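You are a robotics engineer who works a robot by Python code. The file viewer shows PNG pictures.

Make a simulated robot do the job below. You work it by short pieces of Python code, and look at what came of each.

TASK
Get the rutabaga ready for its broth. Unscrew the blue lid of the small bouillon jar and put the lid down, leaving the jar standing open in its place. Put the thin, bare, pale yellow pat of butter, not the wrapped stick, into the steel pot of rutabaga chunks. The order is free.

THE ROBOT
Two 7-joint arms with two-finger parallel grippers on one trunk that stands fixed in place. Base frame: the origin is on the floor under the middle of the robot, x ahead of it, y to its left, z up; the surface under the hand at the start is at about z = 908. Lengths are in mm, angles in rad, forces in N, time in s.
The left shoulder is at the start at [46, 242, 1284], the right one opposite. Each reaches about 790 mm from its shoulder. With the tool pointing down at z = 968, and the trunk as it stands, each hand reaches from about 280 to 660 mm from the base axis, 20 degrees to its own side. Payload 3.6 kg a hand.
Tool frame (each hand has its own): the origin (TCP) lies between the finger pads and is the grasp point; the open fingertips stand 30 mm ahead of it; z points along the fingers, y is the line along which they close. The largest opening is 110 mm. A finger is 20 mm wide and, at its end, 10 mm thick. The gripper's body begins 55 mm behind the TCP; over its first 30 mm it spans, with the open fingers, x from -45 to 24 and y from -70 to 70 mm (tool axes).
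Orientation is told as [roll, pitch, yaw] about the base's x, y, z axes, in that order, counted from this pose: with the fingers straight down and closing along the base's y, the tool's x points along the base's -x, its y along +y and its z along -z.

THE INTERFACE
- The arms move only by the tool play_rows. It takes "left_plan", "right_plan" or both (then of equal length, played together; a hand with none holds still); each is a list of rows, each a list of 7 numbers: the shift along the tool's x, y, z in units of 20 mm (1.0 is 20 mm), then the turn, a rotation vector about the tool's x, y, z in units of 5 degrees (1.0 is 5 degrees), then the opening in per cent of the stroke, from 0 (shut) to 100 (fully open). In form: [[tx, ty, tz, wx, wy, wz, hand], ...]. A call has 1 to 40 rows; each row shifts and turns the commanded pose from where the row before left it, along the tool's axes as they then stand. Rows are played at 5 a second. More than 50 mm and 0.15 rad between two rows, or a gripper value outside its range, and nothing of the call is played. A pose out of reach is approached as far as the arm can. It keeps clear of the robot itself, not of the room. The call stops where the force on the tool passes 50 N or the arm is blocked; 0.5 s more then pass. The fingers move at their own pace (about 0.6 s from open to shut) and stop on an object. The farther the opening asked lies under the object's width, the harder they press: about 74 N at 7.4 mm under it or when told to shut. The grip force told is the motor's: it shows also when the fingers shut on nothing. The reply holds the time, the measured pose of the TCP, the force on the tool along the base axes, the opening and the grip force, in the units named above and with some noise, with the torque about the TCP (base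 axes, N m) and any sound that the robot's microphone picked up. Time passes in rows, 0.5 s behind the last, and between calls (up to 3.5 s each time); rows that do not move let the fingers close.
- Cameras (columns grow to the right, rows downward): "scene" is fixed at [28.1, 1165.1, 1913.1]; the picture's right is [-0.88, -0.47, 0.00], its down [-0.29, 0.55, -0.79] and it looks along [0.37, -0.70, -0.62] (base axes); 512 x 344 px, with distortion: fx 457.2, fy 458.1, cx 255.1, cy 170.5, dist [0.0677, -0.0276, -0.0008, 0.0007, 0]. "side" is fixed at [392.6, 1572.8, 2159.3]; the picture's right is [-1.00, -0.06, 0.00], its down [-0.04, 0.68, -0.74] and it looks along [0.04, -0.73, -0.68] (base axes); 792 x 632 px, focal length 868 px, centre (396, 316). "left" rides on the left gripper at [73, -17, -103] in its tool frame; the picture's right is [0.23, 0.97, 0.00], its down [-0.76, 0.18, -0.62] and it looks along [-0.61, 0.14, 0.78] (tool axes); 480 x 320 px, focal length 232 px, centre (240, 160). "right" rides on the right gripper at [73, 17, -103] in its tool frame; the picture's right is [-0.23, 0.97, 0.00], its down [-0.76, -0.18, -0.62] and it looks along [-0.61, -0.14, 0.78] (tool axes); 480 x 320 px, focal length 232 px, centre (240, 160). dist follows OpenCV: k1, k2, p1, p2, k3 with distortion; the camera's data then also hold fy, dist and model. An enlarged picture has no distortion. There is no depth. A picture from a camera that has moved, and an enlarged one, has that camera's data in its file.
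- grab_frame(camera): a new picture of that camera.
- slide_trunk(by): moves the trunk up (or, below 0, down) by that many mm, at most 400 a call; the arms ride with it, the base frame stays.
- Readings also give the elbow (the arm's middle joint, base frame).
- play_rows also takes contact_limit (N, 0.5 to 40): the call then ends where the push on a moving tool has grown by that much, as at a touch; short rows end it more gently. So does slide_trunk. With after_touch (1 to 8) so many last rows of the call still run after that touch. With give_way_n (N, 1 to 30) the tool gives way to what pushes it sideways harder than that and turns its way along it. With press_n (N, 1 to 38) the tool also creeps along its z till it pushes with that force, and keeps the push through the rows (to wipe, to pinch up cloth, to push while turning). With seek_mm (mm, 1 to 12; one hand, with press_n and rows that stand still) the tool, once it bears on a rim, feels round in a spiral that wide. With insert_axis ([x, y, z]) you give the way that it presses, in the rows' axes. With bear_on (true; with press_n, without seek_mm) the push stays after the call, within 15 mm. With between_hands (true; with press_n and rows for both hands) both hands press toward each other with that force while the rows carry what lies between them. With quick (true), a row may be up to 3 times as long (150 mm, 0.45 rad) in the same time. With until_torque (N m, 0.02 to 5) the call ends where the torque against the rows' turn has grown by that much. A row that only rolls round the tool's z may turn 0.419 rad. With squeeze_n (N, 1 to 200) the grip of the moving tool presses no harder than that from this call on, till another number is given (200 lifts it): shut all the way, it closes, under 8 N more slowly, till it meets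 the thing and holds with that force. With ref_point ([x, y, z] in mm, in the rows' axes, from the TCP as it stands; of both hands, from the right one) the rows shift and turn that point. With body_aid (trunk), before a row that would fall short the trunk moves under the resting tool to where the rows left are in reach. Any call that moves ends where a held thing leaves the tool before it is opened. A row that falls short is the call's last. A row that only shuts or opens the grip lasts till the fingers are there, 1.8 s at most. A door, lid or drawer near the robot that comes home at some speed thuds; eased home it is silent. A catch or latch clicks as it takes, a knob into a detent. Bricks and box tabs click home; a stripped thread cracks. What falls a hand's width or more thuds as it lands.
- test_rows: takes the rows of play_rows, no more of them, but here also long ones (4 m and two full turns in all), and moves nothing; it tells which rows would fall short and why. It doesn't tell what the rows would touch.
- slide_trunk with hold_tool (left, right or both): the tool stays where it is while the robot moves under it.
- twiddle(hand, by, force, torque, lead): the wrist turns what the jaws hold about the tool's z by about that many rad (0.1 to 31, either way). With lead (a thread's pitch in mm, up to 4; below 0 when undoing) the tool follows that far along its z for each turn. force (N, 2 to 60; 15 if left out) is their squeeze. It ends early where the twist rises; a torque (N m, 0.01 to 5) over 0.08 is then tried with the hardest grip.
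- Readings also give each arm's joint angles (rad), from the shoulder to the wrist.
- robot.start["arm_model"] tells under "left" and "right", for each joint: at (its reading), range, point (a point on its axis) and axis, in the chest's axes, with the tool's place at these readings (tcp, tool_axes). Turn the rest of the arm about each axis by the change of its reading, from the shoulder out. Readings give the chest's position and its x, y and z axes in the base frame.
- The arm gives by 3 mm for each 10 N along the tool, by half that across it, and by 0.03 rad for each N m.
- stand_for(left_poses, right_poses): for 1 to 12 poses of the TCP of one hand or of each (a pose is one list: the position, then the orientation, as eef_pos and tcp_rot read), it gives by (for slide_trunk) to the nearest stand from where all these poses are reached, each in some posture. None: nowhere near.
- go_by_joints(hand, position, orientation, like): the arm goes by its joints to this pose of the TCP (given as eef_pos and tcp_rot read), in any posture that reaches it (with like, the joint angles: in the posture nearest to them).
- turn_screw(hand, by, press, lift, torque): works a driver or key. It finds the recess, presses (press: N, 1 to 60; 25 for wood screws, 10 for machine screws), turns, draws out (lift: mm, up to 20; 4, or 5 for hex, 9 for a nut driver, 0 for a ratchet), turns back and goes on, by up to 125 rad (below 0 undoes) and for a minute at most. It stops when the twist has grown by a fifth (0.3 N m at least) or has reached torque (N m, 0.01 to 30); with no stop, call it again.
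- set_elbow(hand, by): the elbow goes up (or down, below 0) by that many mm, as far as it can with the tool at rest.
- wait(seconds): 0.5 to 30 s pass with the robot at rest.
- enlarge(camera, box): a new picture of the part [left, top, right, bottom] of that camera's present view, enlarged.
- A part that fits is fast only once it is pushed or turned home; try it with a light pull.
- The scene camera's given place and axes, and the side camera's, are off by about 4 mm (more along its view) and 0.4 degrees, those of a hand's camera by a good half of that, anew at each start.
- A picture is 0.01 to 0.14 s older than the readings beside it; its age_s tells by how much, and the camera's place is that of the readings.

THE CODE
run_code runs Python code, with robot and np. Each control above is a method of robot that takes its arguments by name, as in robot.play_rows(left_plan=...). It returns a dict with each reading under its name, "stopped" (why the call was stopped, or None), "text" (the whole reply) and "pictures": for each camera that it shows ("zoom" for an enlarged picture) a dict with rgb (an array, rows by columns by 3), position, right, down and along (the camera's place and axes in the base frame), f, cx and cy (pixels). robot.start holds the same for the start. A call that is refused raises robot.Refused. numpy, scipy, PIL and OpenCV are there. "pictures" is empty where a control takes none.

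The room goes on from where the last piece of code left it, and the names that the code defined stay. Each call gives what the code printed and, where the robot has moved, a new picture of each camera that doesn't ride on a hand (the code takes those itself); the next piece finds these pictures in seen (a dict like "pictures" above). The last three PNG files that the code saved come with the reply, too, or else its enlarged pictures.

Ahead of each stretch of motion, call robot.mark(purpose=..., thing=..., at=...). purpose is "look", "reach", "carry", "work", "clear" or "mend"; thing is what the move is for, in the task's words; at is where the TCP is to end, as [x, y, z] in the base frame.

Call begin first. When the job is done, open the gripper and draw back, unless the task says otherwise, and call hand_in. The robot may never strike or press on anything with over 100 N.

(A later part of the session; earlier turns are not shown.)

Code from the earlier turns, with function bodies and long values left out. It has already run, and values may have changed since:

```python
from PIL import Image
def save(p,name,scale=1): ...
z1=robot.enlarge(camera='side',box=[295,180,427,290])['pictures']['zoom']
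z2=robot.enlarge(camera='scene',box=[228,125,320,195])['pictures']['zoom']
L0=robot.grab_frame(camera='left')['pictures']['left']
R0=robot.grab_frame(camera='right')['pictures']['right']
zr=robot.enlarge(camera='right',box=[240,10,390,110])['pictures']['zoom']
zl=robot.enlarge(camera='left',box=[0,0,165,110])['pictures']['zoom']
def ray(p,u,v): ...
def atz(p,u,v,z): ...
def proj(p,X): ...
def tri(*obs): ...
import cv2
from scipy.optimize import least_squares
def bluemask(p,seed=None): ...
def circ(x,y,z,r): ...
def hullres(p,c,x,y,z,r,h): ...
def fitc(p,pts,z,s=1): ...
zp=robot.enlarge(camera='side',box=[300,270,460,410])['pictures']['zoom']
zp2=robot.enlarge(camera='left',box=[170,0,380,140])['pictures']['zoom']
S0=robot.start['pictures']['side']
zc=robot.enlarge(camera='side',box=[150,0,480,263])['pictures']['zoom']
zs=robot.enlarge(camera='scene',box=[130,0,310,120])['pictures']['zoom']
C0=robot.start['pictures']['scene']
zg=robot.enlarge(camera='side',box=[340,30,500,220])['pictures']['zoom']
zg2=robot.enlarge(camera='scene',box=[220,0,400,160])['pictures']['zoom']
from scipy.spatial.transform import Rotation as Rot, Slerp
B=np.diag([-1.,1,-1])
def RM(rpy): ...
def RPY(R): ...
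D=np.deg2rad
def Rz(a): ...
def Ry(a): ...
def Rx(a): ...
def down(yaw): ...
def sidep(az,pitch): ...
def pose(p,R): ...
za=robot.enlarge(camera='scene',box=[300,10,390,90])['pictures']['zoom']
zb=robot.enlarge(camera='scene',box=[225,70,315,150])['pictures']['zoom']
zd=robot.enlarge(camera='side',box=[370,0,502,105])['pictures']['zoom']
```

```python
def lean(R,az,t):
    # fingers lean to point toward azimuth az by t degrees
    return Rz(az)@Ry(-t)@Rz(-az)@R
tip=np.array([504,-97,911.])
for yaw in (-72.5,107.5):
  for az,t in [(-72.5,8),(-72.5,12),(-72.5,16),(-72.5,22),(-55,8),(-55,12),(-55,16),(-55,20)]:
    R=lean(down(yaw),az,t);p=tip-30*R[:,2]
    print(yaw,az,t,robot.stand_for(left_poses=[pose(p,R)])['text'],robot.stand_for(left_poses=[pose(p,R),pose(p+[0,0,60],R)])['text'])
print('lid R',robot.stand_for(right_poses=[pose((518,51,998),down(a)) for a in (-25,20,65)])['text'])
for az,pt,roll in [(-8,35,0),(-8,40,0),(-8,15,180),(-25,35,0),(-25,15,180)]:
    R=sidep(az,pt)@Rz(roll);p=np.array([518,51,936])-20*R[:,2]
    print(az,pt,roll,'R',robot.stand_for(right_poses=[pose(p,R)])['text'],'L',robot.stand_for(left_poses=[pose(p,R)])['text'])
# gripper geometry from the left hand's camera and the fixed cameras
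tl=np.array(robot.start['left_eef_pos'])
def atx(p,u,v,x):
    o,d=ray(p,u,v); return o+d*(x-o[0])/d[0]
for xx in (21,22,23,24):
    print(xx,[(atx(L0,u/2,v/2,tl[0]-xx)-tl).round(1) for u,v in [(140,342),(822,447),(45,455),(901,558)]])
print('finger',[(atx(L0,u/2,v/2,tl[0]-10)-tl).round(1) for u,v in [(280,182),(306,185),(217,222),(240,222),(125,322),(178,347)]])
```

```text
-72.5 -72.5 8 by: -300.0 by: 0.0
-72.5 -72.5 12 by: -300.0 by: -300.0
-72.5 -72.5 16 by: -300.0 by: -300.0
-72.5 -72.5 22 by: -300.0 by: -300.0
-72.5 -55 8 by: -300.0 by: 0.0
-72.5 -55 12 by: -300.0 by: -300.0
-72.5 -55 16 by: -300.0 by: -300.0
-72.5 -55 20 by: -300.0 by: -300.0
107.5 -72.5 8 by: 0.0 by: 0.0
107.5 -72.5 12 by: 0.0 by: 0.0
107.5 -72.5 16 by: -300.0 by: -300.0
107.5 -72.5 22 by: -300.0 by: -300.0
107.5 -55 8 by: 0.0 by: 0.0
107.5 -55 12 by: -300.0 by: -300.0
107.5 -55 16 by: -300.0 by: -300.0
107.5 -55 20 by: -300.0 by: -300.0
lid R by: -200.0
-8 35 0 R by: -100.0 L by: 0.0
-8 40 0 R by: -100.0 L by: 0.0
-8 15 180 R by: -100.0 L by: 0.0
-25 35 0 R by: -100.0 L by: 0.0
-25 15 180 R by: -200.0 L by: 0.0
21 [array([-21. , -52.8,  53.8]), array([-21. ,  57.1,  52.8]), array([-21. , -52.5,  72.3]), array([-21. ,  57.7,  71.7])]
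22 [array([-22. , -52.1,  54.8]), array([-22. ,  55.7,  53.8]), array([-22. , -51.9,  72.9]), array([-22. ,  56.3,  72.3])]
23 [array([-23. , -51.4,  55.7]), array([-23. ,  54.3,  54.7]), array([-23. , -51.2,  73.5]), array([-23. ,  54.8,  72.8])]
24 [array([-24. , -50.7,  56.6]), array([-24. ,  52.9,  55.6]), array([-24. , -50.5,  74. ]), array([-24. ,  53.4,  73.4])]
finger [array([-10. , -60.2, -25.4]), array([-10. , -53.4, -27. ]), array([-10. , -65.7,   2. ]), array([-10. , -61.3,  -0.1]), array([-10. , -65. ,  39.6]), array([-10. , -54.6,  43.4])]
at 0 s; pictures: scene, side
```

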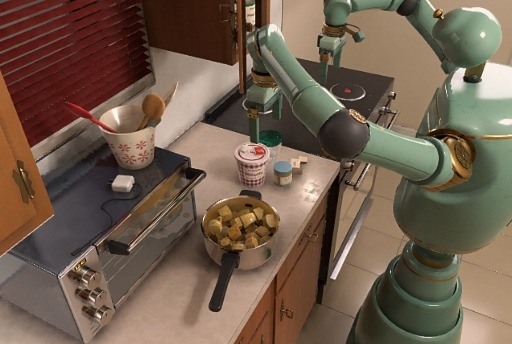

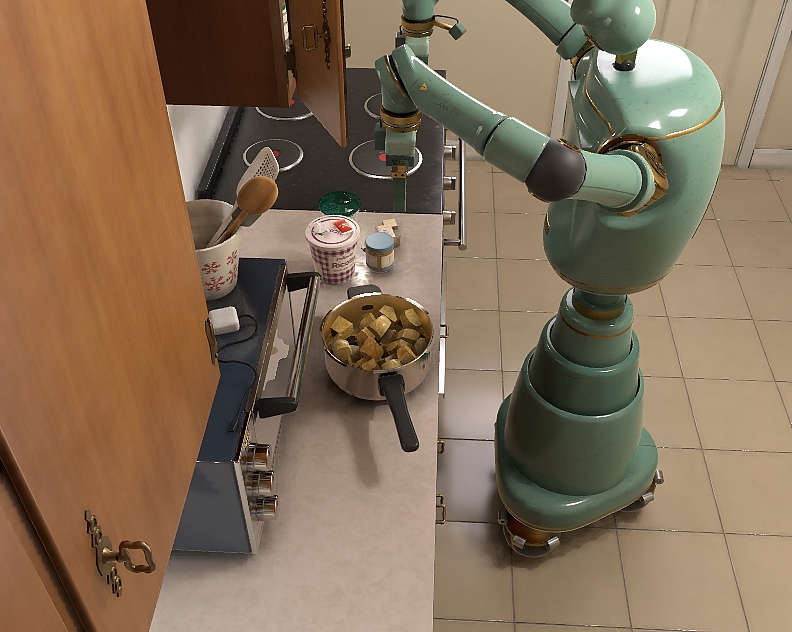

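```python
S=dict(robot.start)
def upd(r):
    for k,v in r.items():
        if k not in('pictures',): S[k]=v
    return r
def cur(h): return np.array(S[h+'_eef_pos'],float),RM(S[h+'_tcp_rot'])
def torows(p0,R0_,seq):
    rows=[];p,R=p0,R0_
    for q,Q,g in seq:
        q=np.array(q,float)
        rows.append([*(R.T@(q-p)/20),*(Rot.from_matrix(R.T@Q).as_rotvec()/D(5)),float(np.clip(g/1.1,0,100))])
        p,R=q,Q
    return [[float(v) for v in r] for r in rows]
def test(left=None,right=None):
    kw={}
    if left: kw['left_plan']=torows(*cur('left'),left)
    if right: kw['right_plan']=torows(*cur('right'),right)
    try: return robot.test_rows(**kw)['text']
    except robot.Refused as e: return 'REFUSED '+str(e)
J=np.array([518,51,0.])
def holdp(az,pt,roll,back=0,z=936):
    R=sidep(az,pt)@Rz(roll);return J+[0,0,z]-(20+back)*R[:,2],R
for h in('left','right'):
  for az,pt,roll in [(-8,35,0),(-8,15,179),(-8,15,-179),(-25,35,0),(-25,15,179),(-25,15,-179)]:
    p,R=holdp(az,pt,roll);pb,_=holdp(az,pt,roll,70)
    p0,_=cur(h)
    mid=((p0+pb)/2,sidep(az/2,(90+pt)/2)@Rz(roll/2),110)
    print(h,az,pt,roll,test(**{h:[mid,(pb,R,110),(p,R,110)]}))
for h in('left','right'):
    print(h,'lid',test(**{h:[((480,51,1100),down(-25),80),((518,51,998),down(-25),80),((518,51,998),down(20),80),((518,51,998),down(65),80)]}))
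for t in (0,8,15):
  for yaw in (-72.5,107.5):
    R=lean(down(yaw),-72.5,t);p=tip-30*R[:,2]
    print('pat',t,yaw,test(left=[((450,170,1050),down(20),80),(p+[0,0,90],R,50),(p,R,50)]))
```

```text
left -8 35 0 every row is in reach
left -8 15 179 every row is in reach
left -8 15 -179 left hand would fall short: row 1, 2, 3 (row 1: joint 3, 7 at its end (1 is at the shoulder); short by 35.0 mm and 0.244 rad; another posture of the arm reaches the last pose; with body_aid the robot looks for a place from which the rows are in reach)
left -25 35 0 every row is in reach
left -25 15 179 every row is in reach
left -25 15 -179 left hand would fall short: row 1, 2 (row 1: joint 7 at its end (1 is at the shoulder); short by 17.0 mm and 0.122 rad; another posture of the arm reaches the last pose; with body_aid the robot looks for a place from which the rows are in reach)
right -8 35 0 every row is in reach
right -8 15 179 right hand would fall short: row 2, 3 (row 2: joint 2, 5 at its end (1 is at the shoulder); short by 74.0 mm and 0.681 rad; another posture of the arm reaches the last pose; with body_aid the robot looks for a place from which the rows are in reach)
right -8 15 -179 right hand would fall short: row 2, 3 (row 2: joint 2, 7 at its end (1 is at the shoulder); short by 125.0 mm and 1.065 rad; another posture of the arm reaches the last pose; with body_aid the robot looks for a place from which the rows are in reach)
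right -25 35 0 every row is in reach
right -25 15 179 right hand would fall short: row 2, 3 (row 2: joint 2, 5 at its end (1 is at the shoulder); short by 71.0 mm and 0.646 rad; another posture of the arm reaches the last pose; with body_aid the robot looks for a place from which the rows are in reach)
right -25 15 -179 right hand would fall short: row 2, 3 (row 2: joint 2, 7 at its end (1 is at the shoulder); short by 145.0 mm and 1.169 rad; another posture of the arm reaches the last pose; with body_aid the robot looks for a place from which the rows are in reach)
left lid every row is in reach
right lid right hand would fall short: row 4 (row 4: joint 7 at its end (1 is at the shoulder); short by 1.0 mm and 0.663 rad; another posture of the arm reaches the last pose; with body_aid the robot looks for a place from which the rows are in reach)
pat 0 -72.5 every row is in reach
pat 0 107.5 left hand would fall short: row 2, 3 (row 2: the arm would meet the other arm; short by 39.0 mm and 0.209 rad; another posture of the arm reaches the last pose; with body_aid the robot looks for a place from which the rows are in reach)
pat 8 -72.5 every row is in reach
pat 8 107.5 left hand would fall short: row 2 (row 2: the arm would meet the other arm; short by 14.0 mm and 0.07 rad; another posture of the arm reaches the last pose; with body_aid the robot looks for a place from which the rows are in reach)
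pat 15 -72.5 every row is in reach
pat 15 107.5 every row is in reach
at 0 s; pictures: scene, side
```

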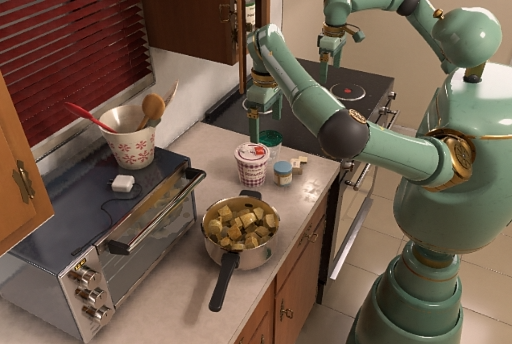

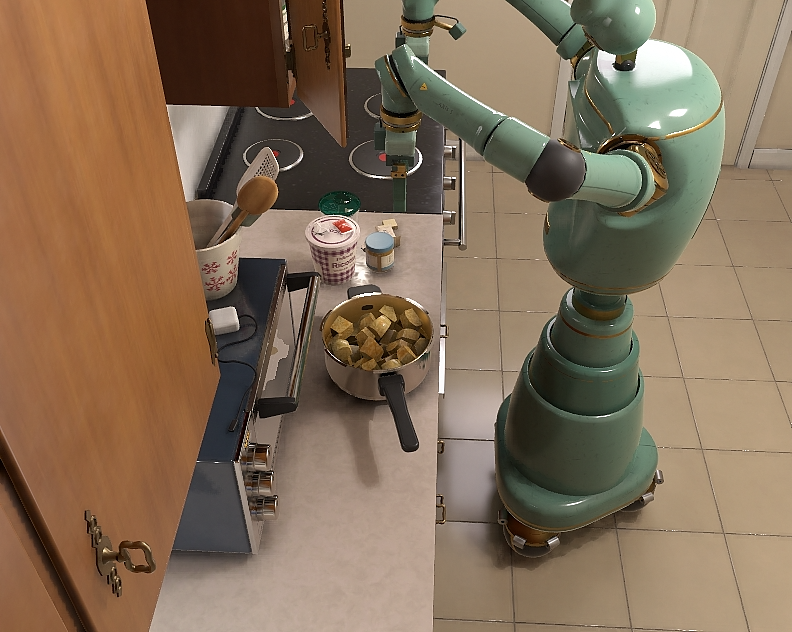

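```python
print('hinge',atz(zc,355,232,1326).round(0),'cab corner',atz(zc,333,258,1326).round(0))
def ease(t): return t*t*(3-2*t)
def trap(t,a=0.2):
    t=np.clip(t,0,1);v=1/(1-a)
    return np.where(t<a,v*t*t/(2*a),np.where(t>1-a,1-v*(1-t)**2/(2*a),v*(t-a/2)))*1.0
def bez(P,t):
    P=[np.array(p,float) for p in P]
    while len(P)>1: P=[a*(1-t)+b*t for a,b in zip(P[:-1],P[1:])]
    return P[0]
AZ=-30;PT=15
RH=lean(down(AZ-180),AZ,90-PT)
print(RH.round(2))
pH=J+[0,0,937]-20*RH[:,2]; pHb=pH-65*RH[:,2]
print(pH,pHb)
N=36
pl,_=cur('left');pr,_=cur('right')
Ls=[];Rs=[]
for i in range(1,N+1):
    s=float(trap(i/N,0.15))
    Ls.append((bez([pl,(420,230,1180),pHb+[-25,30,90],pHb],s),lean(down((AZ-180)*s),AZ,(90-PT)*s),110-30*s))
    Rs.append((bez([pr,(470,-60,1200),(518,51,1140),(518,51,1055)],s),down(-205*s),110-32*s))
def chk(h,seq):
    r=np.array(torows(*cur(h),seq));return (np.linalg.norm(r[:,:3],axis=1).max()*20).round(1),(np.linalg.norm(r[:,3:6],axis=1).max()*D(5)).round(3)
print(chk('left',Ls),chk('right',Rs))
print(test(Ls,Rs))
L2=Ls[1::2]+[(pH,RH,80)]*8
R2=Rs[1::2]+[Rs[-1],((518,51,998),down(-205),78)]+[((518,51,998),down(-205+15*k),72) for k in range(1,7)]
print(test(L2,R2))
```

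```text
hinge [ 671.   47. 1326.] cab corner [ 683.   90. 1326.]
[[ 0.22 -0.5   0.84]
 [-0.13 -0.87 -0.48]
 [ 0.97 -0.   -0.26]]
[501.26967393  60.65925826 942.1763809 ] [446.89611418  92.05184762 958.99961883]
(np.float64(15.8), np.float64(0.127)) (np.float64(11.1), np.float64(0.117))
every row is in reach
every row is in reach
at 0 s; pictures: scene, side
```

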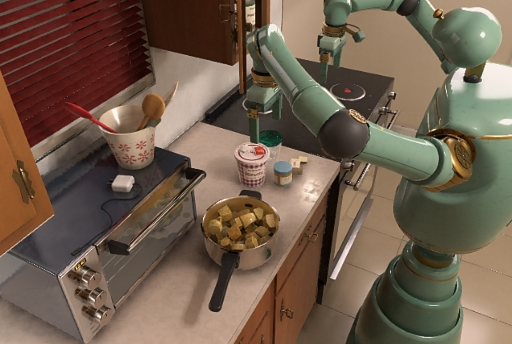

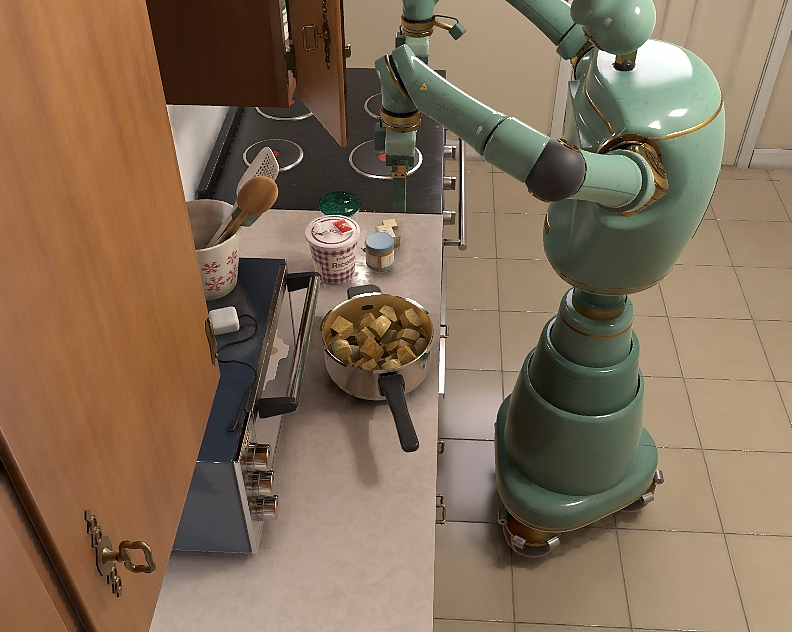

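```python
def boxpts(lo,hi,st=5):
    g=[np.linspace(a,b,max(2,int(abs(b-a)/st)+1)) for a,b in zip(lo,hi)]
    return np.stack(np.meshgrid(*g),-1).reshape(-1,3)
def handpts(h,w):
    P=[]
    for s in(1,-1):
        P+=[boxpts((-10,s*w/2,0),(10,s*(w/2+10),30)),boxpts((-10,s*w/2,-42),(10,s*(w/2+13),0)),boxpts((-12,s*w/2,-65),(12,s*(w/2+15),-40))]
    P+=[boxpts((-24,-56,-112),(24,56,-55),8),boxpts((-45,-30,-110),(-24,30,-65),8)]
    for z in range(-240,-110,10): P.append(circ(0,0,z,40 if z>-160 else 55)[::6])
    sg=-1 if h=='left' else 1
    A=np.array([[-sg*.23,.97,0],[-.76,-sg*.18,-.62],[-.61,-sg*.14,.78]])
    P.append(boxpts((-14,-14,-28),(14,14,0),7)@A+[73,17*sg,-103])
    return np.vstack(P)
def dcyl(P,x,y,r0,r1,zt):
    r=r0+(r1-r0)*np.clip((P[:,2]-908)/(zt-908),0,1)
    a=np.hypot(P[:,0]-x,P[:,1]-y)-r;b=P[:,2]-zt
    return np.where((a>0)&(b>0),np.hypot(a,b),np.maximum(a,b))
def dbox(P,c,hs,az):
    q=np.abs((P-c)@Rz(az))-hs
    return np.linalg.norm(np.maximum(q,0),axis=1)+np.minimum(q.max(1),0)
OBS={'counter':lambda P:dbox(P,np.array([700,400,454]),np.array([326,1200,454]),0),
'ricotta':lambda P:np.minimum(dcyl(P,614,85,45,57,1033),dcyl(P,614,85,45,45,1056)),
'green':lambda P:dcyl(P,613,-38,42,49,1030),'jar':lambda P:dcyl(P,J[0],J[1],31.5,31.5,980),
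'pot':lambda P:dcyl(P,498,372,108,112,1015),'pothandle':lambda P:dbox(P,np.array([520,250,995]),np.array([40,28,15]),10),
'stick':lambda P:dbox(P,np.array([508,-34,924]),np.array([17,27,17]),19),'paper':lambda P:dcyl(P,549,-8,20,20,932),
'door':lambda P:dbox(P,np.array([617,136,1626]),np.array([108,20,300]),np.rad2deg(np.arctan2(179,-109))),
'cab':lambda P:dbox(P,np.array([850,-100,1626]),np.array([175,200,300]),0),
'oven':lambda P:dbox(P,np.array([800,520,1030]),np.array([200,240,130]),0)}
def clear(h,seq):
    out={}
    for i,(p,R,w) in enumerate(seq):
        P=handpts(h,w)@R.T+np.array(p)
        for k,f in OBS.items():
            d=f(P).min()
            if k not in out or d<out[k][0]: out[k]=(int(round(d)),i)
    return out
from scipy.spatial import cKDTree
def hh(Ls,Rs):
    return min((int(cKDTree(handpts('left',a[2])@a[1].T+np.array(a[0])).query(handpts('right',b[2])@b[1].T+np.array(b[0]))[0].min()),i) for i,(a,b) in enumerate(zip(Ls,Rs)))
print(clear('left',Ls));print(clear('right',Rs));print(hh(Ls,Rs))
print(clear('left',L2));print(clear('right',R2));print(hh(L2,R2))
```

```text
{'counter': (24, 35), 'ricotta': (70, 35), 'green': (133, 35), 'jar': (33, 35), 'pot': (83, 26), 'pothandle': (62, 27), 'stick': (61, 35), 'paper': (91, 35), 'door': (66, 0), 'cab': (242, 0), 'oven': (109, 10)}
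{'counter': (117, 35), 'ricotta': (10, 35), 'green': (51, 28), 'jar': (46, 35), 'pot': (162, 33), 'pothandle': (122, 32), 'stick': (84, 35), 'paper': (96, 35), 'door': (57, 30), 'cab': (104, 29), 'oven': (186, 30)}
(29, 24)
{'counter': (8, 25), 'ricotta': (12, 18), 'green': (71, 25), 'jar': (8, 18), 'pot': (83, 12), 'pothandle': (62, 13), 'stick': (9, 25), 'paper': (27, 25), 'door': (67, 0), 'cab': (243, 0), 'oven': (110, 5)}
{'counter': (60, 19), 'ricotta': (5, 25), 'green': (30, 23), 'jar': (4, 23), 'pot': (154, 22), 'pothandle': (115, 20), 'stick': (28, 19), 'paper': (36, 21), 'door': (57, 14), 'cab': (104, 14), 'oven': (142, 25)}
(12, 22)
at 0 s; pictures: none, as the robot has not moved
```

```python
CMD={}
def play(left=None,right=None,frommeas=True,**kw):
    for h,s in(('left',left),('right',right)):
        if s:
            st=cur(h) if (frommeas or h not in CMD) else CMD[h]
            kw[h+'_plan']=torows(*st,s);CMD[h]=(np.array(s[-1][0],float),s[-1][1])
    r=upd(robot.play_rows(**kw));print(r['text']);return r
robot.mark(purpose='reach',thing='small bouillon jar and its blue lid',at=[float(v) for v in pH])
r=play(Ls,Rs)
L1=robot.grab_frame(camera='left')['pictures']['left']
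R1=robot.grab_frame(camera='right')['pictures']['right']
save(L1,'L1.png',2);save(R1,'R1.png',2)
```

```text
t: 8.2
left_eef_pos: [448.4, 93.0, 957.8]
left_tcp_rot: [-0.005, 1.313, 2.614]
left_ft_force: [0.5, 0.7, -0.7]
left_ft_torque: [0.02, 0.0, 0.0]
left_width: 80.0
left_grasp_force: 0.0
left_joint angles: [1.094, 0.752, -1.944, 2.005, -0.449, -1.096, -0.92]
left_elbow: [248.6, 432.7, 1146.9]
right_eef_pos: [517.9, 50.2, 1055.7]
right_tcp_rot: [0.002, -0.006, 2.71]
right_ft_force: [-0.4, -0.9, 1.2]
right_ft_torque: [-0.02, 0.05, -0.03]
right_width: 78.1
right_grasp_force: 0.1
right_joint angles: [1.543, -0.08, -1.531, 0.986, -2.283, 1.89, 0.892]
right_elbow: [353.2, -187.2, 1253.4]
left joints allow a turn about the tool's z of: [2.618, -6.283]
right joints allow a turn about the tool's z of: [2.269, -4.014]
trunk travel left (down, up): [-399.0, 364.0]
chest position: [27.2, 0.4, 1285.6]
chest axes: [[0.9972, 0.0, -0.0741], [0.0, 1.0, -0.0001], [0.0741, 0.0001, 0.9972]]
at 8 s; pictures: scene, side, L1.png, R1.png
```

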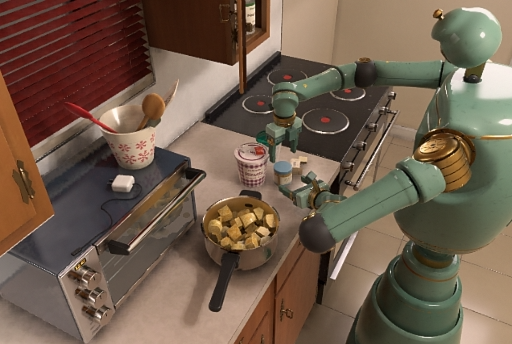

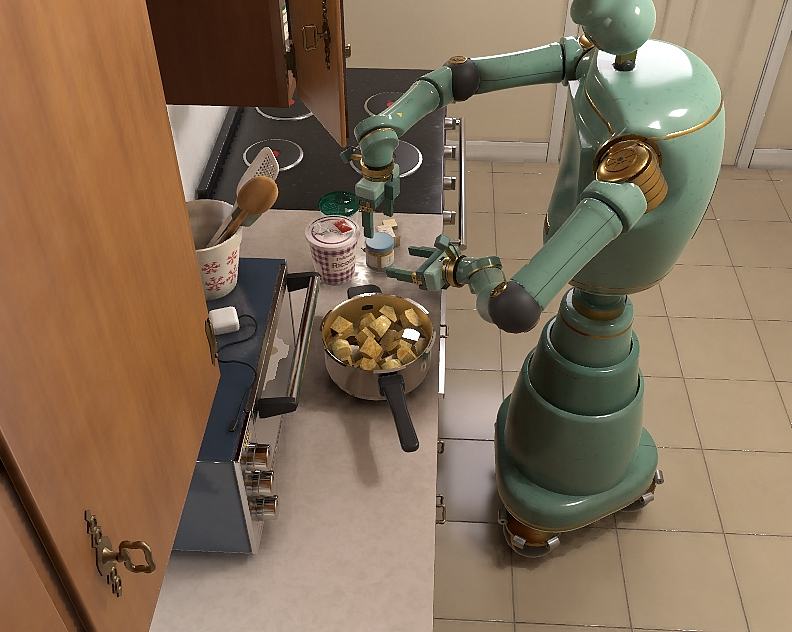

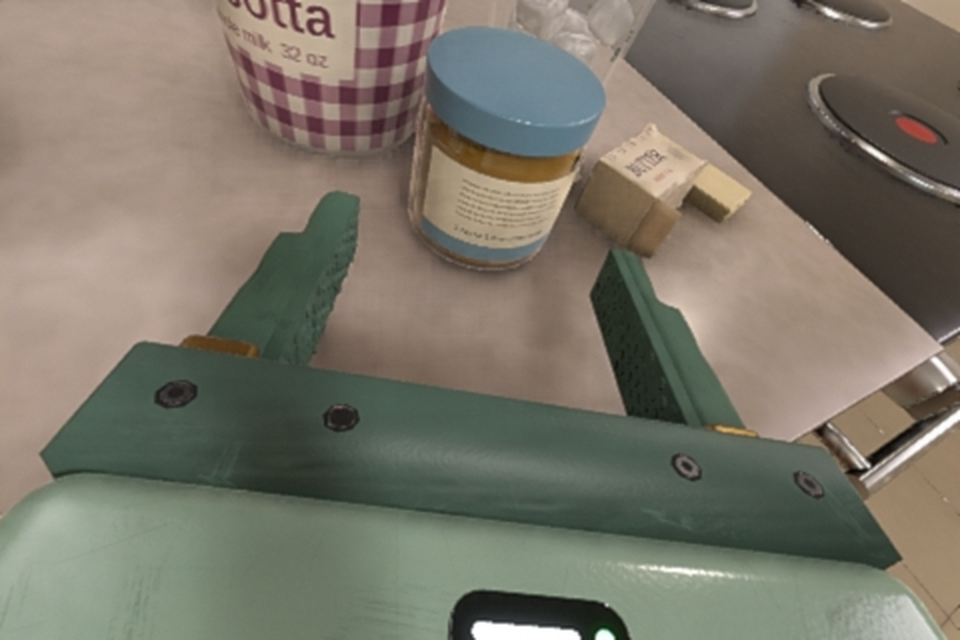

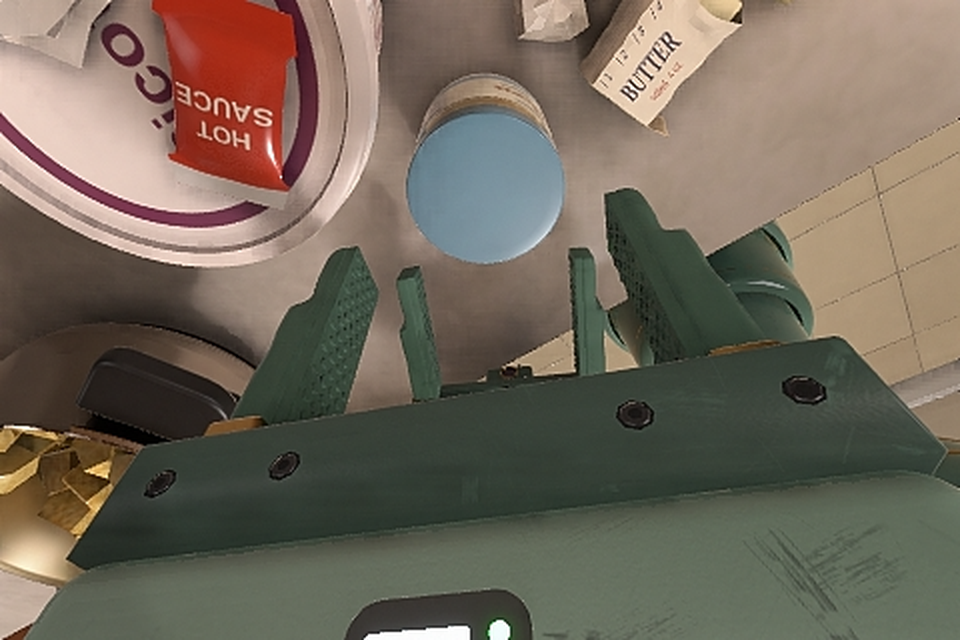

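```python
zl1=robot.enlarge(camera='left',box=[180,0,390,140])['pictures']['zoom']
zr1=robot.enlarge(camera='right',box=[140,20,350,160])['pictures']['zoom']
v2=[(zl1,(180,85)),(zr1,(235,170)),(zr,(355,150)),(zl,(260,95))]
def bluemask2(p,seed,thr=0):
    a=cv2.GaussianBlur(p['rgb'],(3,3),0).astype(int)
    m=((a[...,2]-a[...,0])>thr)&(a[...,2]>=a[...,1]-10)
    m=cv2.morphologyEx(m.astype(np.uint8),cv2.MORPH_CLOSE,np.ones((3,3),np.uint8))
    m=cv2.morphologyEx(m.astype(np.uint8),cv2.MORPH_OPEN,np.ones((3,3),np.uint8))
    n,lab,st,c=cv2.connectedComponentsWithStats(m)
    m=(lab==lab[seed[1],seed[0]]).astype(np.uint8)
    cs,_=cv2.findContours(m,cv2.RETR_EXTERNAL,cv2.CHAIN_APPROX_NONE)
    return max(cs,key=len)[:,0,:].astype(float)+.5
c2=[bluemask2(p,s) for p,s in v2]
for (p,s),c in zip(v2,c2):
    for zt in (977,980,983):
        r=least_squares(lambda q:hullres(p,c[::3],q[0],q[1],zt,q[2],q[3]),[515,50,32,14],loss='soft_l1',f_scale=.3)
        print(zt,r.x.round(1),np.std(r.fun).round(2))
r=least_squares(lambda q:np.concatenate([hullres(p,c[::3],*q) for (p,s),c in list(zip(v2,c2))[:2]]),[518,51,980,31,13],loss='soft_l1',f_scale=.5);print(r.x.round(1),np.std(r.fun))
q=r.x
def draw(p,curves,name,s=2):
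    im=cv2.resize(p['rgb'],None,fx=s,fy=s,interpolation=cv2.INTER_CUBIC)
    for C in curves:
        for u,v in proj(p,C)*s: cv2.circle(im,(int(u),int(v)),1,(255,0,0),-1)
    Image.fromarray(im).save(name)
def tips(h):
    p,R=cur(h);w=S[h+'_width']
    return np.array([[x,s*(w/2+y),30] for x in np.linspace(-10,10,6) for y in (0,10) for s in(1,-1)])@R.T+p
C=[circ(q[0],q[1],q[2],q[3]),circ(q[0],q[1],q[2]-q[4],q[3]),circ(q[0],q[1],908,q[3]),tips('left'),tips('right')]
draw(zl1,C,'a.png');draw(zr1,C,'b.png');draw(R1,C+[circ(614,85,1032,56)],'c.png')
```

```text
977 [527.9  39.9  33.   12.5] 0.55
980 [522.4  44.   31.7  12. ] 0.53
983 [517.   48.2  30.4  11.5] 0.51
977 [512.9  50.3  32.    6.2] 0.33
980 [514.   49.5  31.5   6.1] 0.32
983 [515.   48.7  30.9   6. ] 0.32
977 [520.9  53.5  31.5   9.7] 0.29
980 [519.8  52.4  31.3   9.6] 0.29
983 [518.8  51.2  31.1   9.5] 0.28
977 [521.7  48.8  31.5   9. ] 0.79
980 [520.8  50.4  31.3   8.9] 0.79
983 [519.8  52.   31.1   8.9] 0.78
[515.1  49.1 983.7  30.4  10.9] 0.5609750279925021
at 8 s; pictures: a.png, b.png, c.png
```

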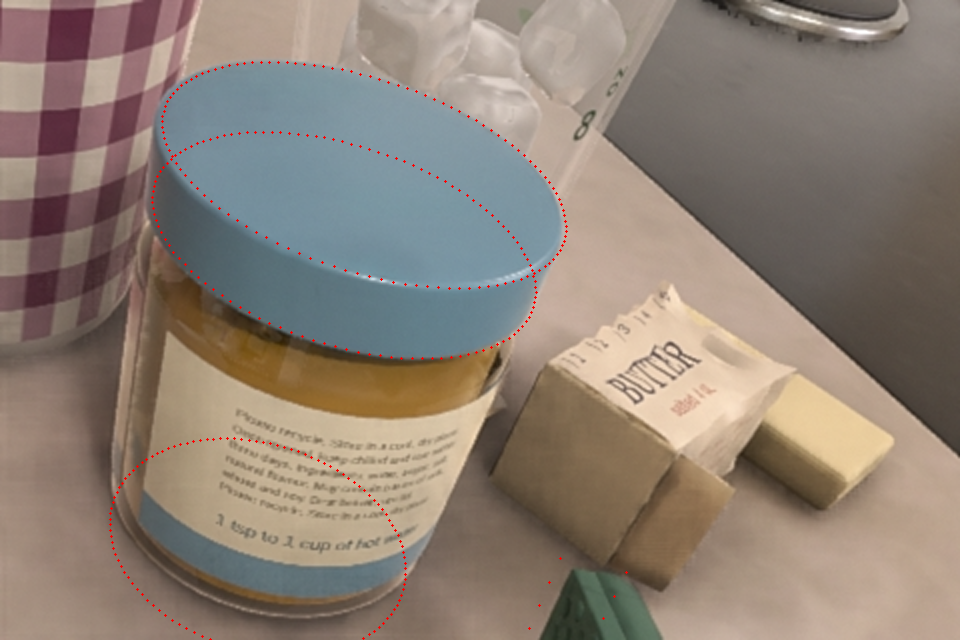

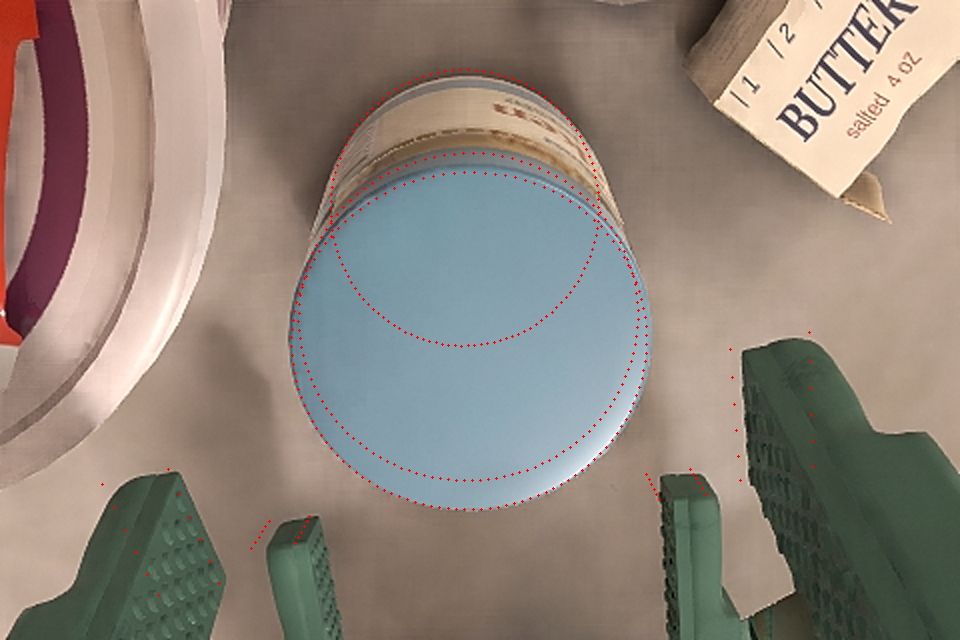

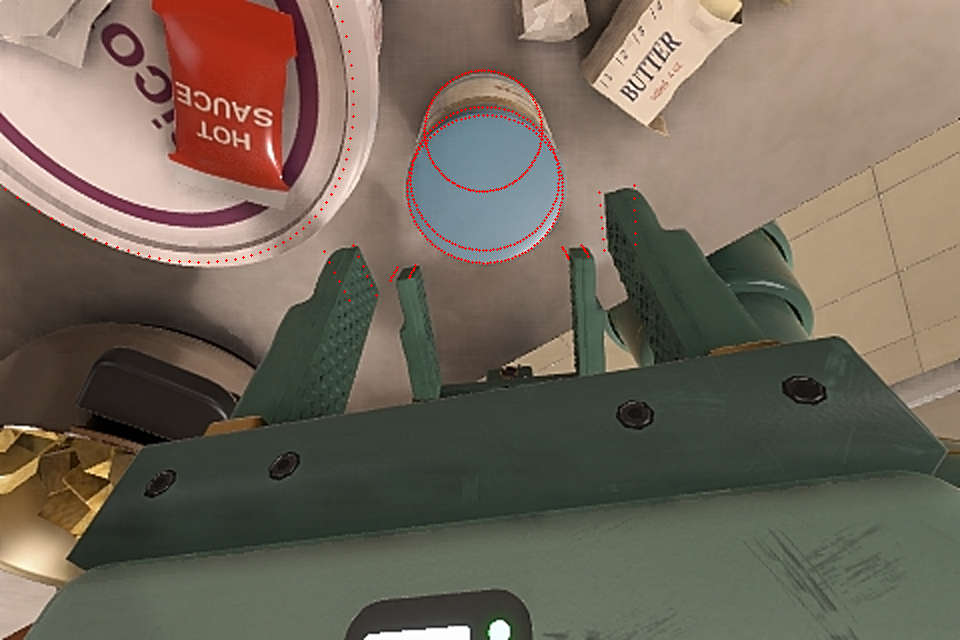

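```python
P0={h:(np.array(robot.start[h+'_eef_pos']),RM(robot.start[h+'_tcp_rot'])) for h in('left','right')}
P1={h:cur(h) for h in('left','right')}
def corr(p,Rt,d):
    dR=Rot.from_rotvec(Rt@D(d[3:6])).as_matrix()
    o=dict(p);o['position']=p['position']+Rt@d[:3]
    for k in('right','down','along'): o[k]=dR@p[k]
    return o
I3=np.eye(3)
VW={'L0':(L0,P0['left'][1],0),'zl':(zl,P0['left'][1],0),'L1':(L1,P1['left'][1],0),'zl1':(zl1,P1['left'][1],0),
'R0':(R0,P0['right'][1],1),'zr':(zr,P0['right'][1],1),'R1':(R1,P1['right'][1],1),'zr1':(zr1,P1['right'][1],1),'z1':(z1,I3,2),'z2':(z2,I3,3)}
PTS={'stA':[('zr',420,205),('zl1',675,455),('zr1',838,195),('z2',765,423)],
'stB':[('zr',461,305),('zl1',551,362),('zr1',716,105),('zl',390,127)],
'pat1':[('zr',66,302),('zl1',893,440),('z1',1174,442),('z2',840,314)],
'pat2':[('zr',155,248),('zl1',836,484),('z1',1212,524),('z2',836,362)],
'pat4':[('zr',113,391),('z1',1036,466),('z2',758,308),('zl',88,56)],
'hs1':[('z1',594,448),('z2',400,216),('zl',455,522),('R1',292,15)],
'hs2':[('z1',710,580),('z2',414,298),('zl',582,462),('R1',285,208)]}
X0=np.array([tri(*[(VW[v][0],u/2,w/2) for v,u,w in o])[0] for o in PTS.values()])
GL=np.array([(176,394),(341,418),(687,466),(809,484),(140,342),(822,447),(40,455),(901,559)])/2
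GR=np.array([(160,483),(284,466),(635,415),(804,390),(144,446),(840,336),(66,560),(947,452)])/2
def res(x):
    d=x[:24].reshape(4,6);lid=x[24:29];g=x[29:36];X=x[36:].reshape(-1,3)
    V={k:corr(p,Rt,d[i]) for k,(p,Rt,i) in VW.items()}
    o=[(d[:2,:3]/2).ravel(),(d[:2,3:]/.2).ravel(),(d[2:,:3]/4).ravel(),(d[2:,3:]/.4).ravel()]
    xs,a,b,zs,xr,yr,zz=g
    G=np.array([(xs,-a,zs),(xs,-b,zs),(xs,b,zs),(xs,a,zs),(xr,-yr,-55),(xr,yr,-55),(xr,-yr,zz),(xr,yr,zz)])
    o.append([(xs-xr-.5)/.5])
    for k,h,U in(('L1','left',GL),('R1','right',GR)):
        o.append((proj(V[k],G@P1[h][1].T+P1[h][0])-U).ravel()/.7)
    for k,PP,h,w,U in[('L1',P1,'left',80,[(358,196),(612,249)]),('R1',P1,'right',78.1,[(358,247),(605,193)]),('L0',P0,'left',110,[(308,185),(653,258)]),('R0',P0,'right',110,[(313,257),(659,182)])]:
        o.append((proj(V[k],np.array([(9.5,-w/2,30),(9.5,w/2,30)])@PP[h][1].T+PP[h][0])-np.array(U)/2).ravel()/1.5)
    o.append((proj(V['zr1'],np.array([(9.5,-40,30),(9.5,40,30)])@P1['left'][1].T+P1['left'][0])-np.array([(317,516),(661,477)])/2).ravel()/3)
    for Xi,ob in zip(X,PTS.values()):
        for v,u,w in ob: o.append((proj(V[v],Xi)-[u/2,w/2])*np.linalg.norm(Xi-V[v]['position'])/V[v]['f']/1.0)
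    for k,c in zip(('zl1','zr1','zr','zl'),c2):
        cc=c[::12];o.append(hullres(V[k],cc,*lid)/np.sqrt(len(cc))*3)
    return np.concatenate(o)
x0=np.r_[np.zeros(24),517,50,981,31,12,22.5,42,21,-64,22,54,-73,X0.ravel()]
r=least_squares(res,x0,loss='soft_l1');x=r.x;DC=x[:24].reshape(4,6)
print(DC.round(2));print('lid',x[24:29].round(1));print(x[29:36].round(1));print(dict(zip(PTS,x[36:].reshape(-1,3).round(1).tolist())));print(np.std(r.fun),np.abs(r.fun).max())
cov=np.linalg.inv(r.jac.T@r.jac);print(np.sqrt(np.diag(cov))[24:29].round(2))
V={k:corr(p,Rt,DC[i]) for k,(p,Rt,i) in VW.items()}
q=x[24:29]
C=[circ(q[0],q[1],q[2],q[3]),circ(q[0],q[1],q[2]-q[4],q[3]),circ(q[0],q[1],908,q[3]),tips('left'),tips('right')]
draw(V['zl1'],C,'a.png');draw(V['zr1'],C,'b.png')
for z in (1028,1032,1036): print(z,fitc(V['R1'],[(0,192),(100,243),(210,267),(300,240),(355,170),(377,90),(368,0)],z,2),fitc(V['zl'],[(403,530),(430,450),(480,413),(540,403),(650,445),(740,520),(440,630)],z,2))
```

```text
[[ 1.5  -1.   -0.71  0.08  0.06  0.25]
 [ 0.89 -1.48 -1.24  0.03  0.06 -0.11]
 [-0.31 -0.42  0.2  -0.02 -0.05  0.03]
 [ 0.34 -1.68 -0.65  0.03 -0.29  0.04]]
lid [516.7  49.7 984.9  30.6  10.9]
[ 24.2  44.7  24.6 -63.7  23.4  53.7 -73.5]
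{'stA': [485.2, -15.8, 944.7], 'stB': [514.6, -4.9, 945.5], 'pat1': [494.5, -114.7, 923.8], 'pat2': [485.2, -86.6, 923.5], 'pat4': [522.5, -106.0, 922.8], 'hs1': [595.3, 45.2, 1034.9], 'hs2': [568.4, 84.6, 1034.8]}
0.6146577075823146 4.396957526425713
[0.36 0.3  0.55 0.23 0.86]
1028 (array([620.2,  86. ,  64. ]), np.float64(0.9)) (array([613.6,  80.4,  56.3]), np.float64(1.5))
1032 (array([619. ,  83.5,  62. ]), np.float64(0.9)) (array([611.3,  82.4,  55.7]), np.float64(1.5))
1036 (array([617.7,  81. ,  60.1]), np.float64(0.9)) (array([608.9,  84.5,  55.2]), np.float64(1.5))
at 8 s; pictures: a.png, b.png
```

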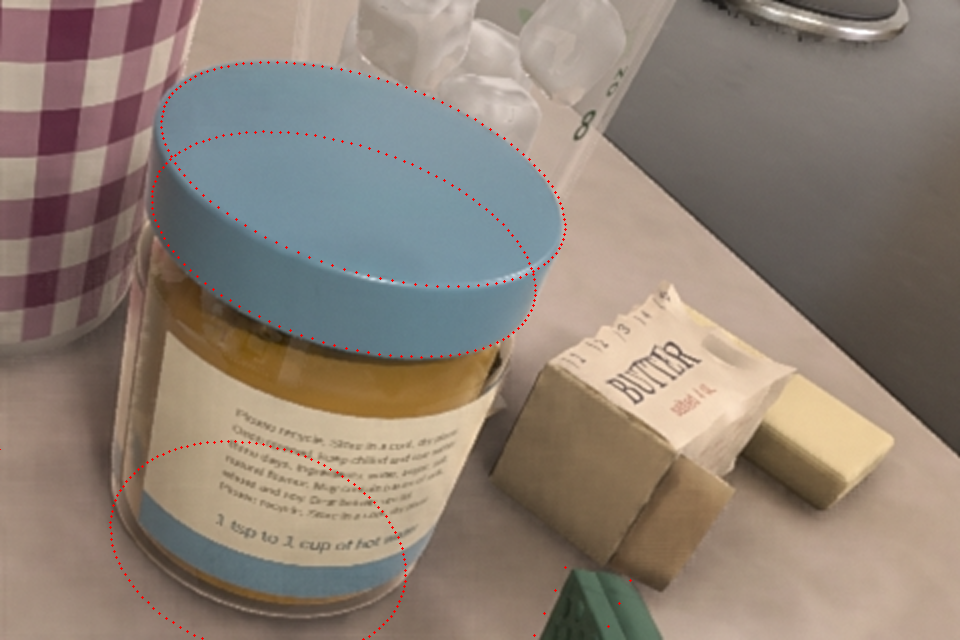

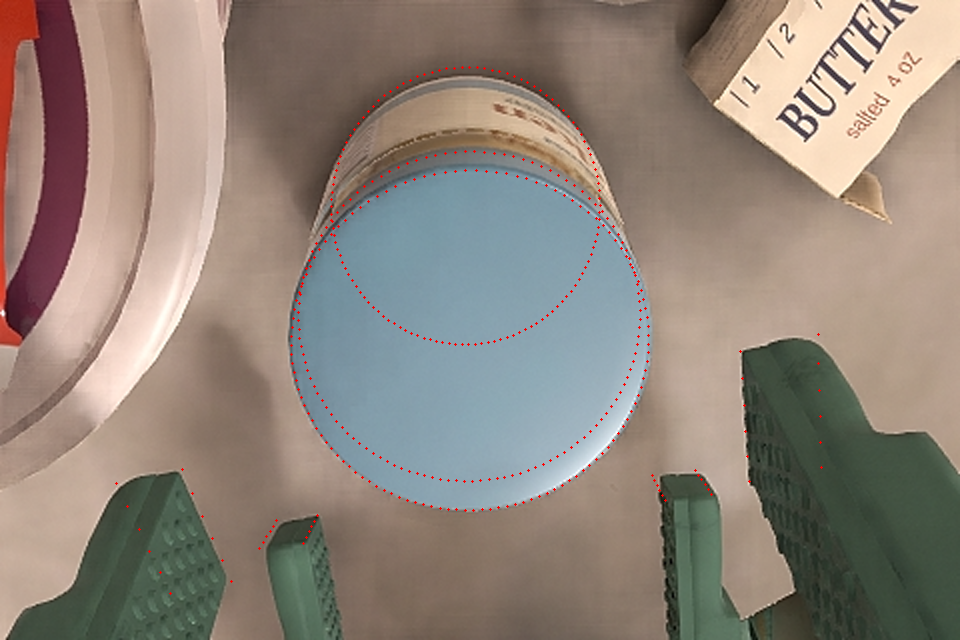

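```python
def zunder(p,u,v,xy):
    o,d=ray(p,u/2,v/2);t=(np.array(xy)-o[:2])@d[:2]/(d[:2]@d[:2]);return (o+t*d).round(1)
print(zunder(V['zl1'],492,478,(514.6,-4.9)),zunder(V['zl1'],825,510,(485.2,-86.6)),zunder(V['zl1'],605,568,(485.2,-15.8)))
J=np.array([516.7,49.7,0])
pH=J+[0,0,942]-18*RH[:,2]
ZG=1003.5;Y0=-208;Y1=-115
pl,Rl=cur('left');pr,_=cur('right')
n=10;Ls=[];Rs=[]
for i in range(1,n+1):
    s=ease(i/n)
    Ls.append((bez([pl,pH-45*RH[:,2],pH-25*RH[:,2],pH],s),RH,80))
    Rs.append((bez([pr,J+[0,0,1040],J+[0,0,1025],J+[0,0,ZG]],s),down(-205+(Y0+205)*s),78-4*s))
print(clear('left',Ls),clear('right',Rs),hh(Ls,Rs),test(Ls,Rs))
robot.mark(purpose='reach',thing='small bouillon jar and its blue lid',at=[float(v) for v in pH])
r=play(Ls,Rs,contact_limit=10)
def hc(h,box=None):
    p=(robot.enlarge(camera=h,box=box)['pictures']['zoom'] if box else robot.grab_frame(camera=h)['pictures'][h])
    return corr(p,cur(h)[1],DC[0 if h=='left' else 1])
if not r['stopped']:
    r=upd(robot.play_rows(left_plan=[[0,0,0,0,0,0,0]]*3,squeeze_n=60));print(r['text'])
L2p=hc('left');R2p=hc('right');save(L2p,'a.png',2);save(R2p,'b.png',2)
save(robot.enlarge(camera='side',box=[320,190,452,295])['pictures']['zoom'],'c.png')
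```

```text
[514.7  -4.8 916.1] [485.6 -86.5 915.7] [485.2 -15.8 914.8]
{'counter': (12, 9), 'ricotta': (11, 9), 'green': (69, 9), 'jar': (8, 6), 'pot': (99, 0), 'pothandle': (70, 0), 'stick': (7, 9), 'paper': (27, 9), 'door': (285, 5), 'cab': (345, 9), 'oven': (186, 8)} {'counter': (66, 9), 'ricotta': (6, 9), 'green': (60, 9), 'jar': (5, 9), 'pot': (157, 9), 'pothandle': (120, 9), 'stick': (34, 9), 'paper': (49, 9), 'door': (63, 0), 'cab': (107, 0), 'oven': (187, 9)} (17, 9) every row is in reach
t: 11.6
left_eef_pos: [502.2, 57.3, 948.3]
left_tcp_rot: [0.005, 1.307, 2.622]
left_ft_force: [0.3, -0.4, 0.9]
left_ft_torque: [-0.01, -0.02, -0.04]
left_width: 80.0
left_grasp_force: 0.0
left_joint angles: [1.136, 0.592, -1.915, 1.787, -0.396, -1.0, -0.909]
left_elbow: [282.7, 392.4, 1141.9]
right_eef_pos: [515.3, 49.4, 1003.8]
right_tcp_rot: [0.004, 0.004, 2.651]
right_ft_force: [0.9, -0.5, -0.4]
right_ft_torque: [0.0, 0.01, 0.02]
right_width: 75.1
right_grasp_force: 0.0
right_joint angles: [1.442, -0.093, -1.55, 0.956, -2.323, 1.798, 0.984]
right_elbow: [346.1, -185.5, 1225.4]
left joints allow a turn about the tool's z of: [2.618, -5.585]
right joints allow a turn about the tool's z of: [2.094, -4.014]
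trunk travel left (down, up): [-399.0, 364.0]
chest position: [27.3, 1.0, 1286.6]
chest axes: [[0.9973, 0.0, -0.0736], [0.0, 1.0, -0.0002], [0.0736, 0.0002, 0.9973]]
t: 13.7
left_eef_pos: [500.3, 58.6, 948.4]
left_tcp_rot: [0.01, 1.302, 2.627]
left_ft_force: [-0.5, 0.7, 0.4]
left_mean force: [-0.09, 0.17, -0.32]
left_ft_torque: [0.0, 0.02, 0.02]
left_width: 61.0
left_grasp_force: 59.1
left_joint angles: [1.138, 0.595, -1.915, 1.791, -0.391, -0.998, -0.913]
left_elbow: [281.3, 395.4, 1143.5]
right_eef_pos: [515.3, 49.1, 1003.3]
right_tcp_rot: [0.004, 0.004, 2.65]
right_ft_force: [0.3, -0.1, -0.5]
right_mean force: [-0.02, 0.03, -0.05]
right_ft_torque: [-0.01, 0.01, 0.0]
right_width: 75.1
right_grasp_force: 0.1
right_joint angles: [1.442, -0.091, -1.55, 0.96, -2.325, 1.798, 0.986]
right_elbow: [347.7, -183.6, 1220.9]
left joints allow a turn about the tool's z of: [2.618, -5.585]
trunk travel left (down, up): [-399.0, 364.0]
chest position: [27.6, 1.0, 1286.6]
chest axes: [[0.9973, 0.0, -0.0738], [0.0, 1.0, -0.0002], [0.0738, 0.0002, 0.9973]]
at 14 s; pictures: scene, side, a.png, b.png, c.png
```

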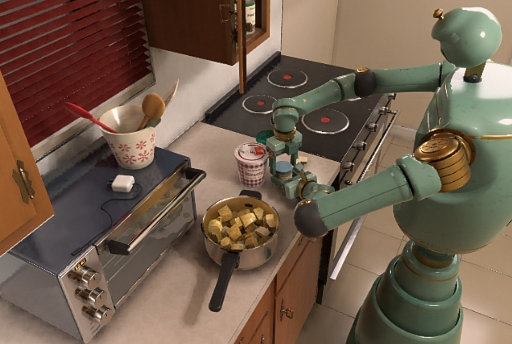

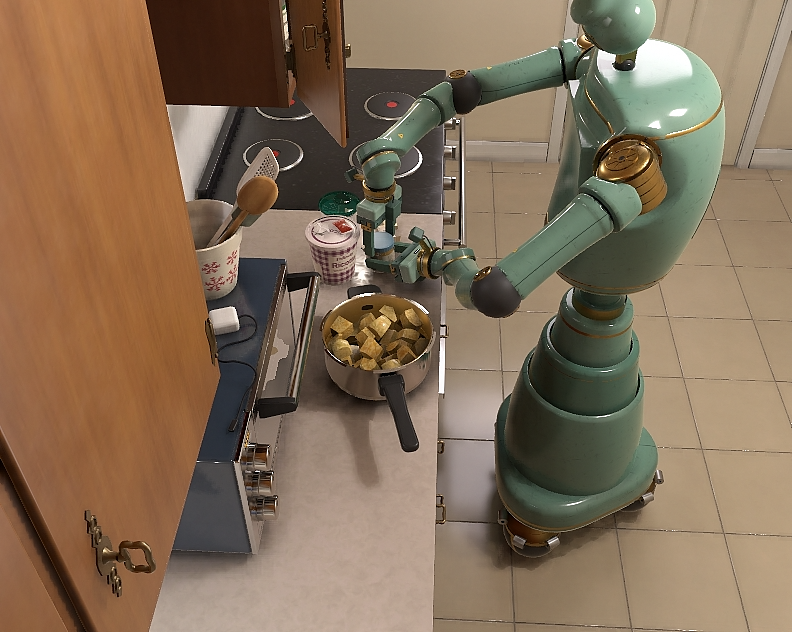

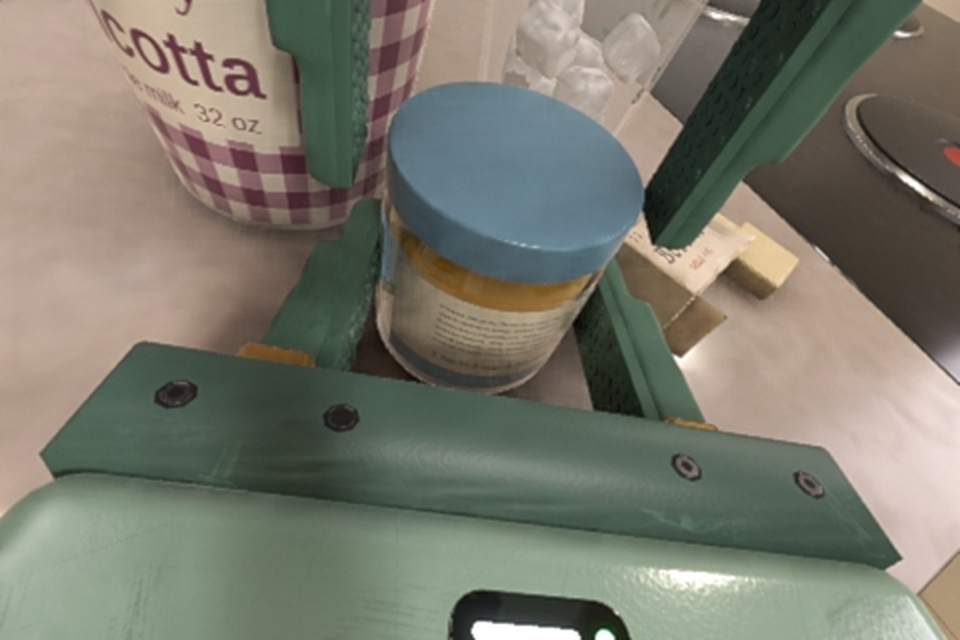

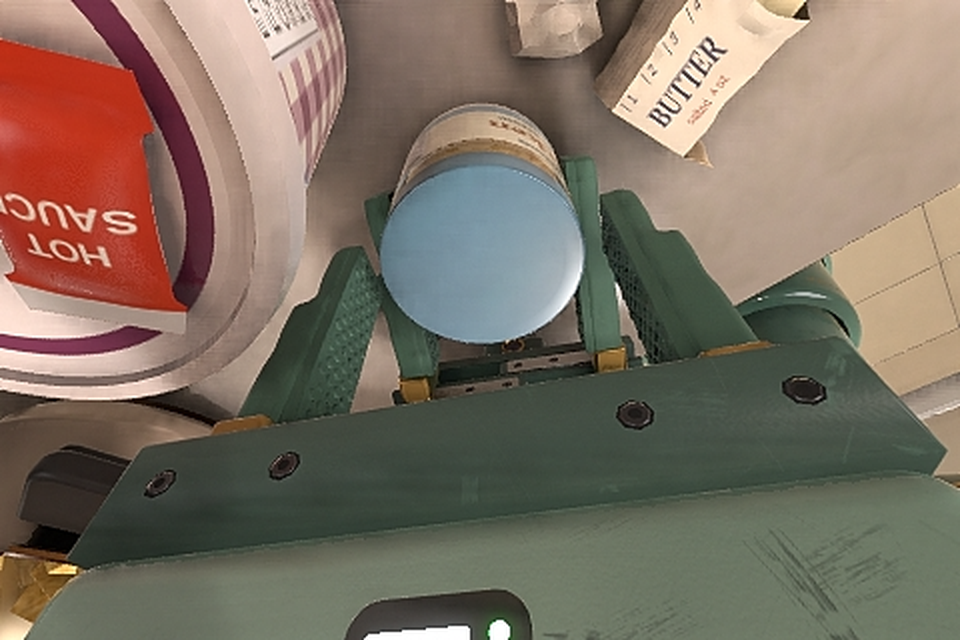

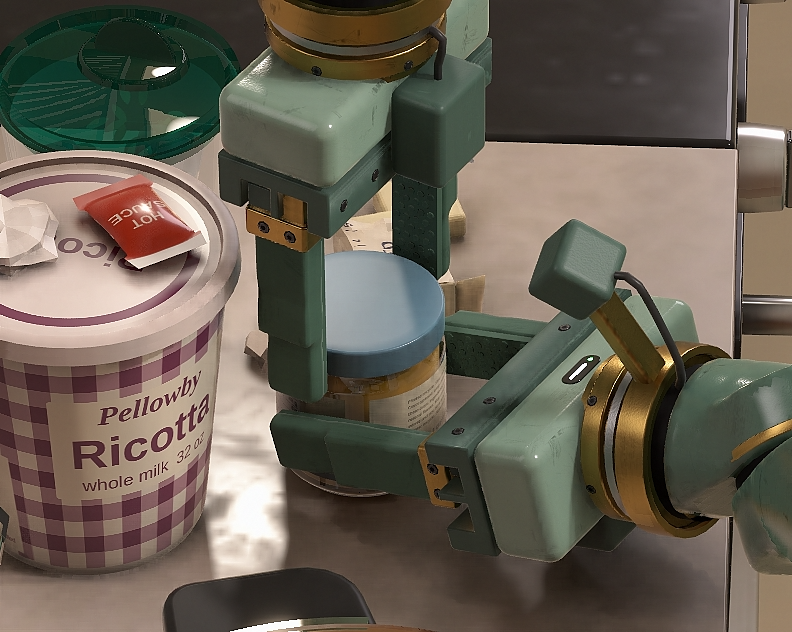

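```python
def fitlid(seedL=(240,130),seedR=(235,190),q0=(516,50,984,31,11)):
    a=hc('left',[150,20,360,160]);b=hc('right',[140,40,350,180])
    ca=bluemask2(a,seedL);cb=bluemask2(b,seedR)
    r=least_squares(lambda q:np.r_[hullres(a,ca[::3],*q),hullres(b,cb[::3],*q)],q0,loss='cauchy',f_scale=.4)
    q=r.x;print('lid',q.round(1),np.median(np.abs(r.fun)).round(2))
    C=[circ(q[0],q[1],q[2],q[3]),circ(q[0],q[1],q[2]-q[4],q[3]),tips('left'),tips('right')]
    draw(a,C,'a.png');draw(b,C,'b.png');return q
q=fitlid()
```

```text
lid [516.4  50.2 984.8  30.6  10.8] 0.53
at 14 s; pictures: a.png, b.png
```

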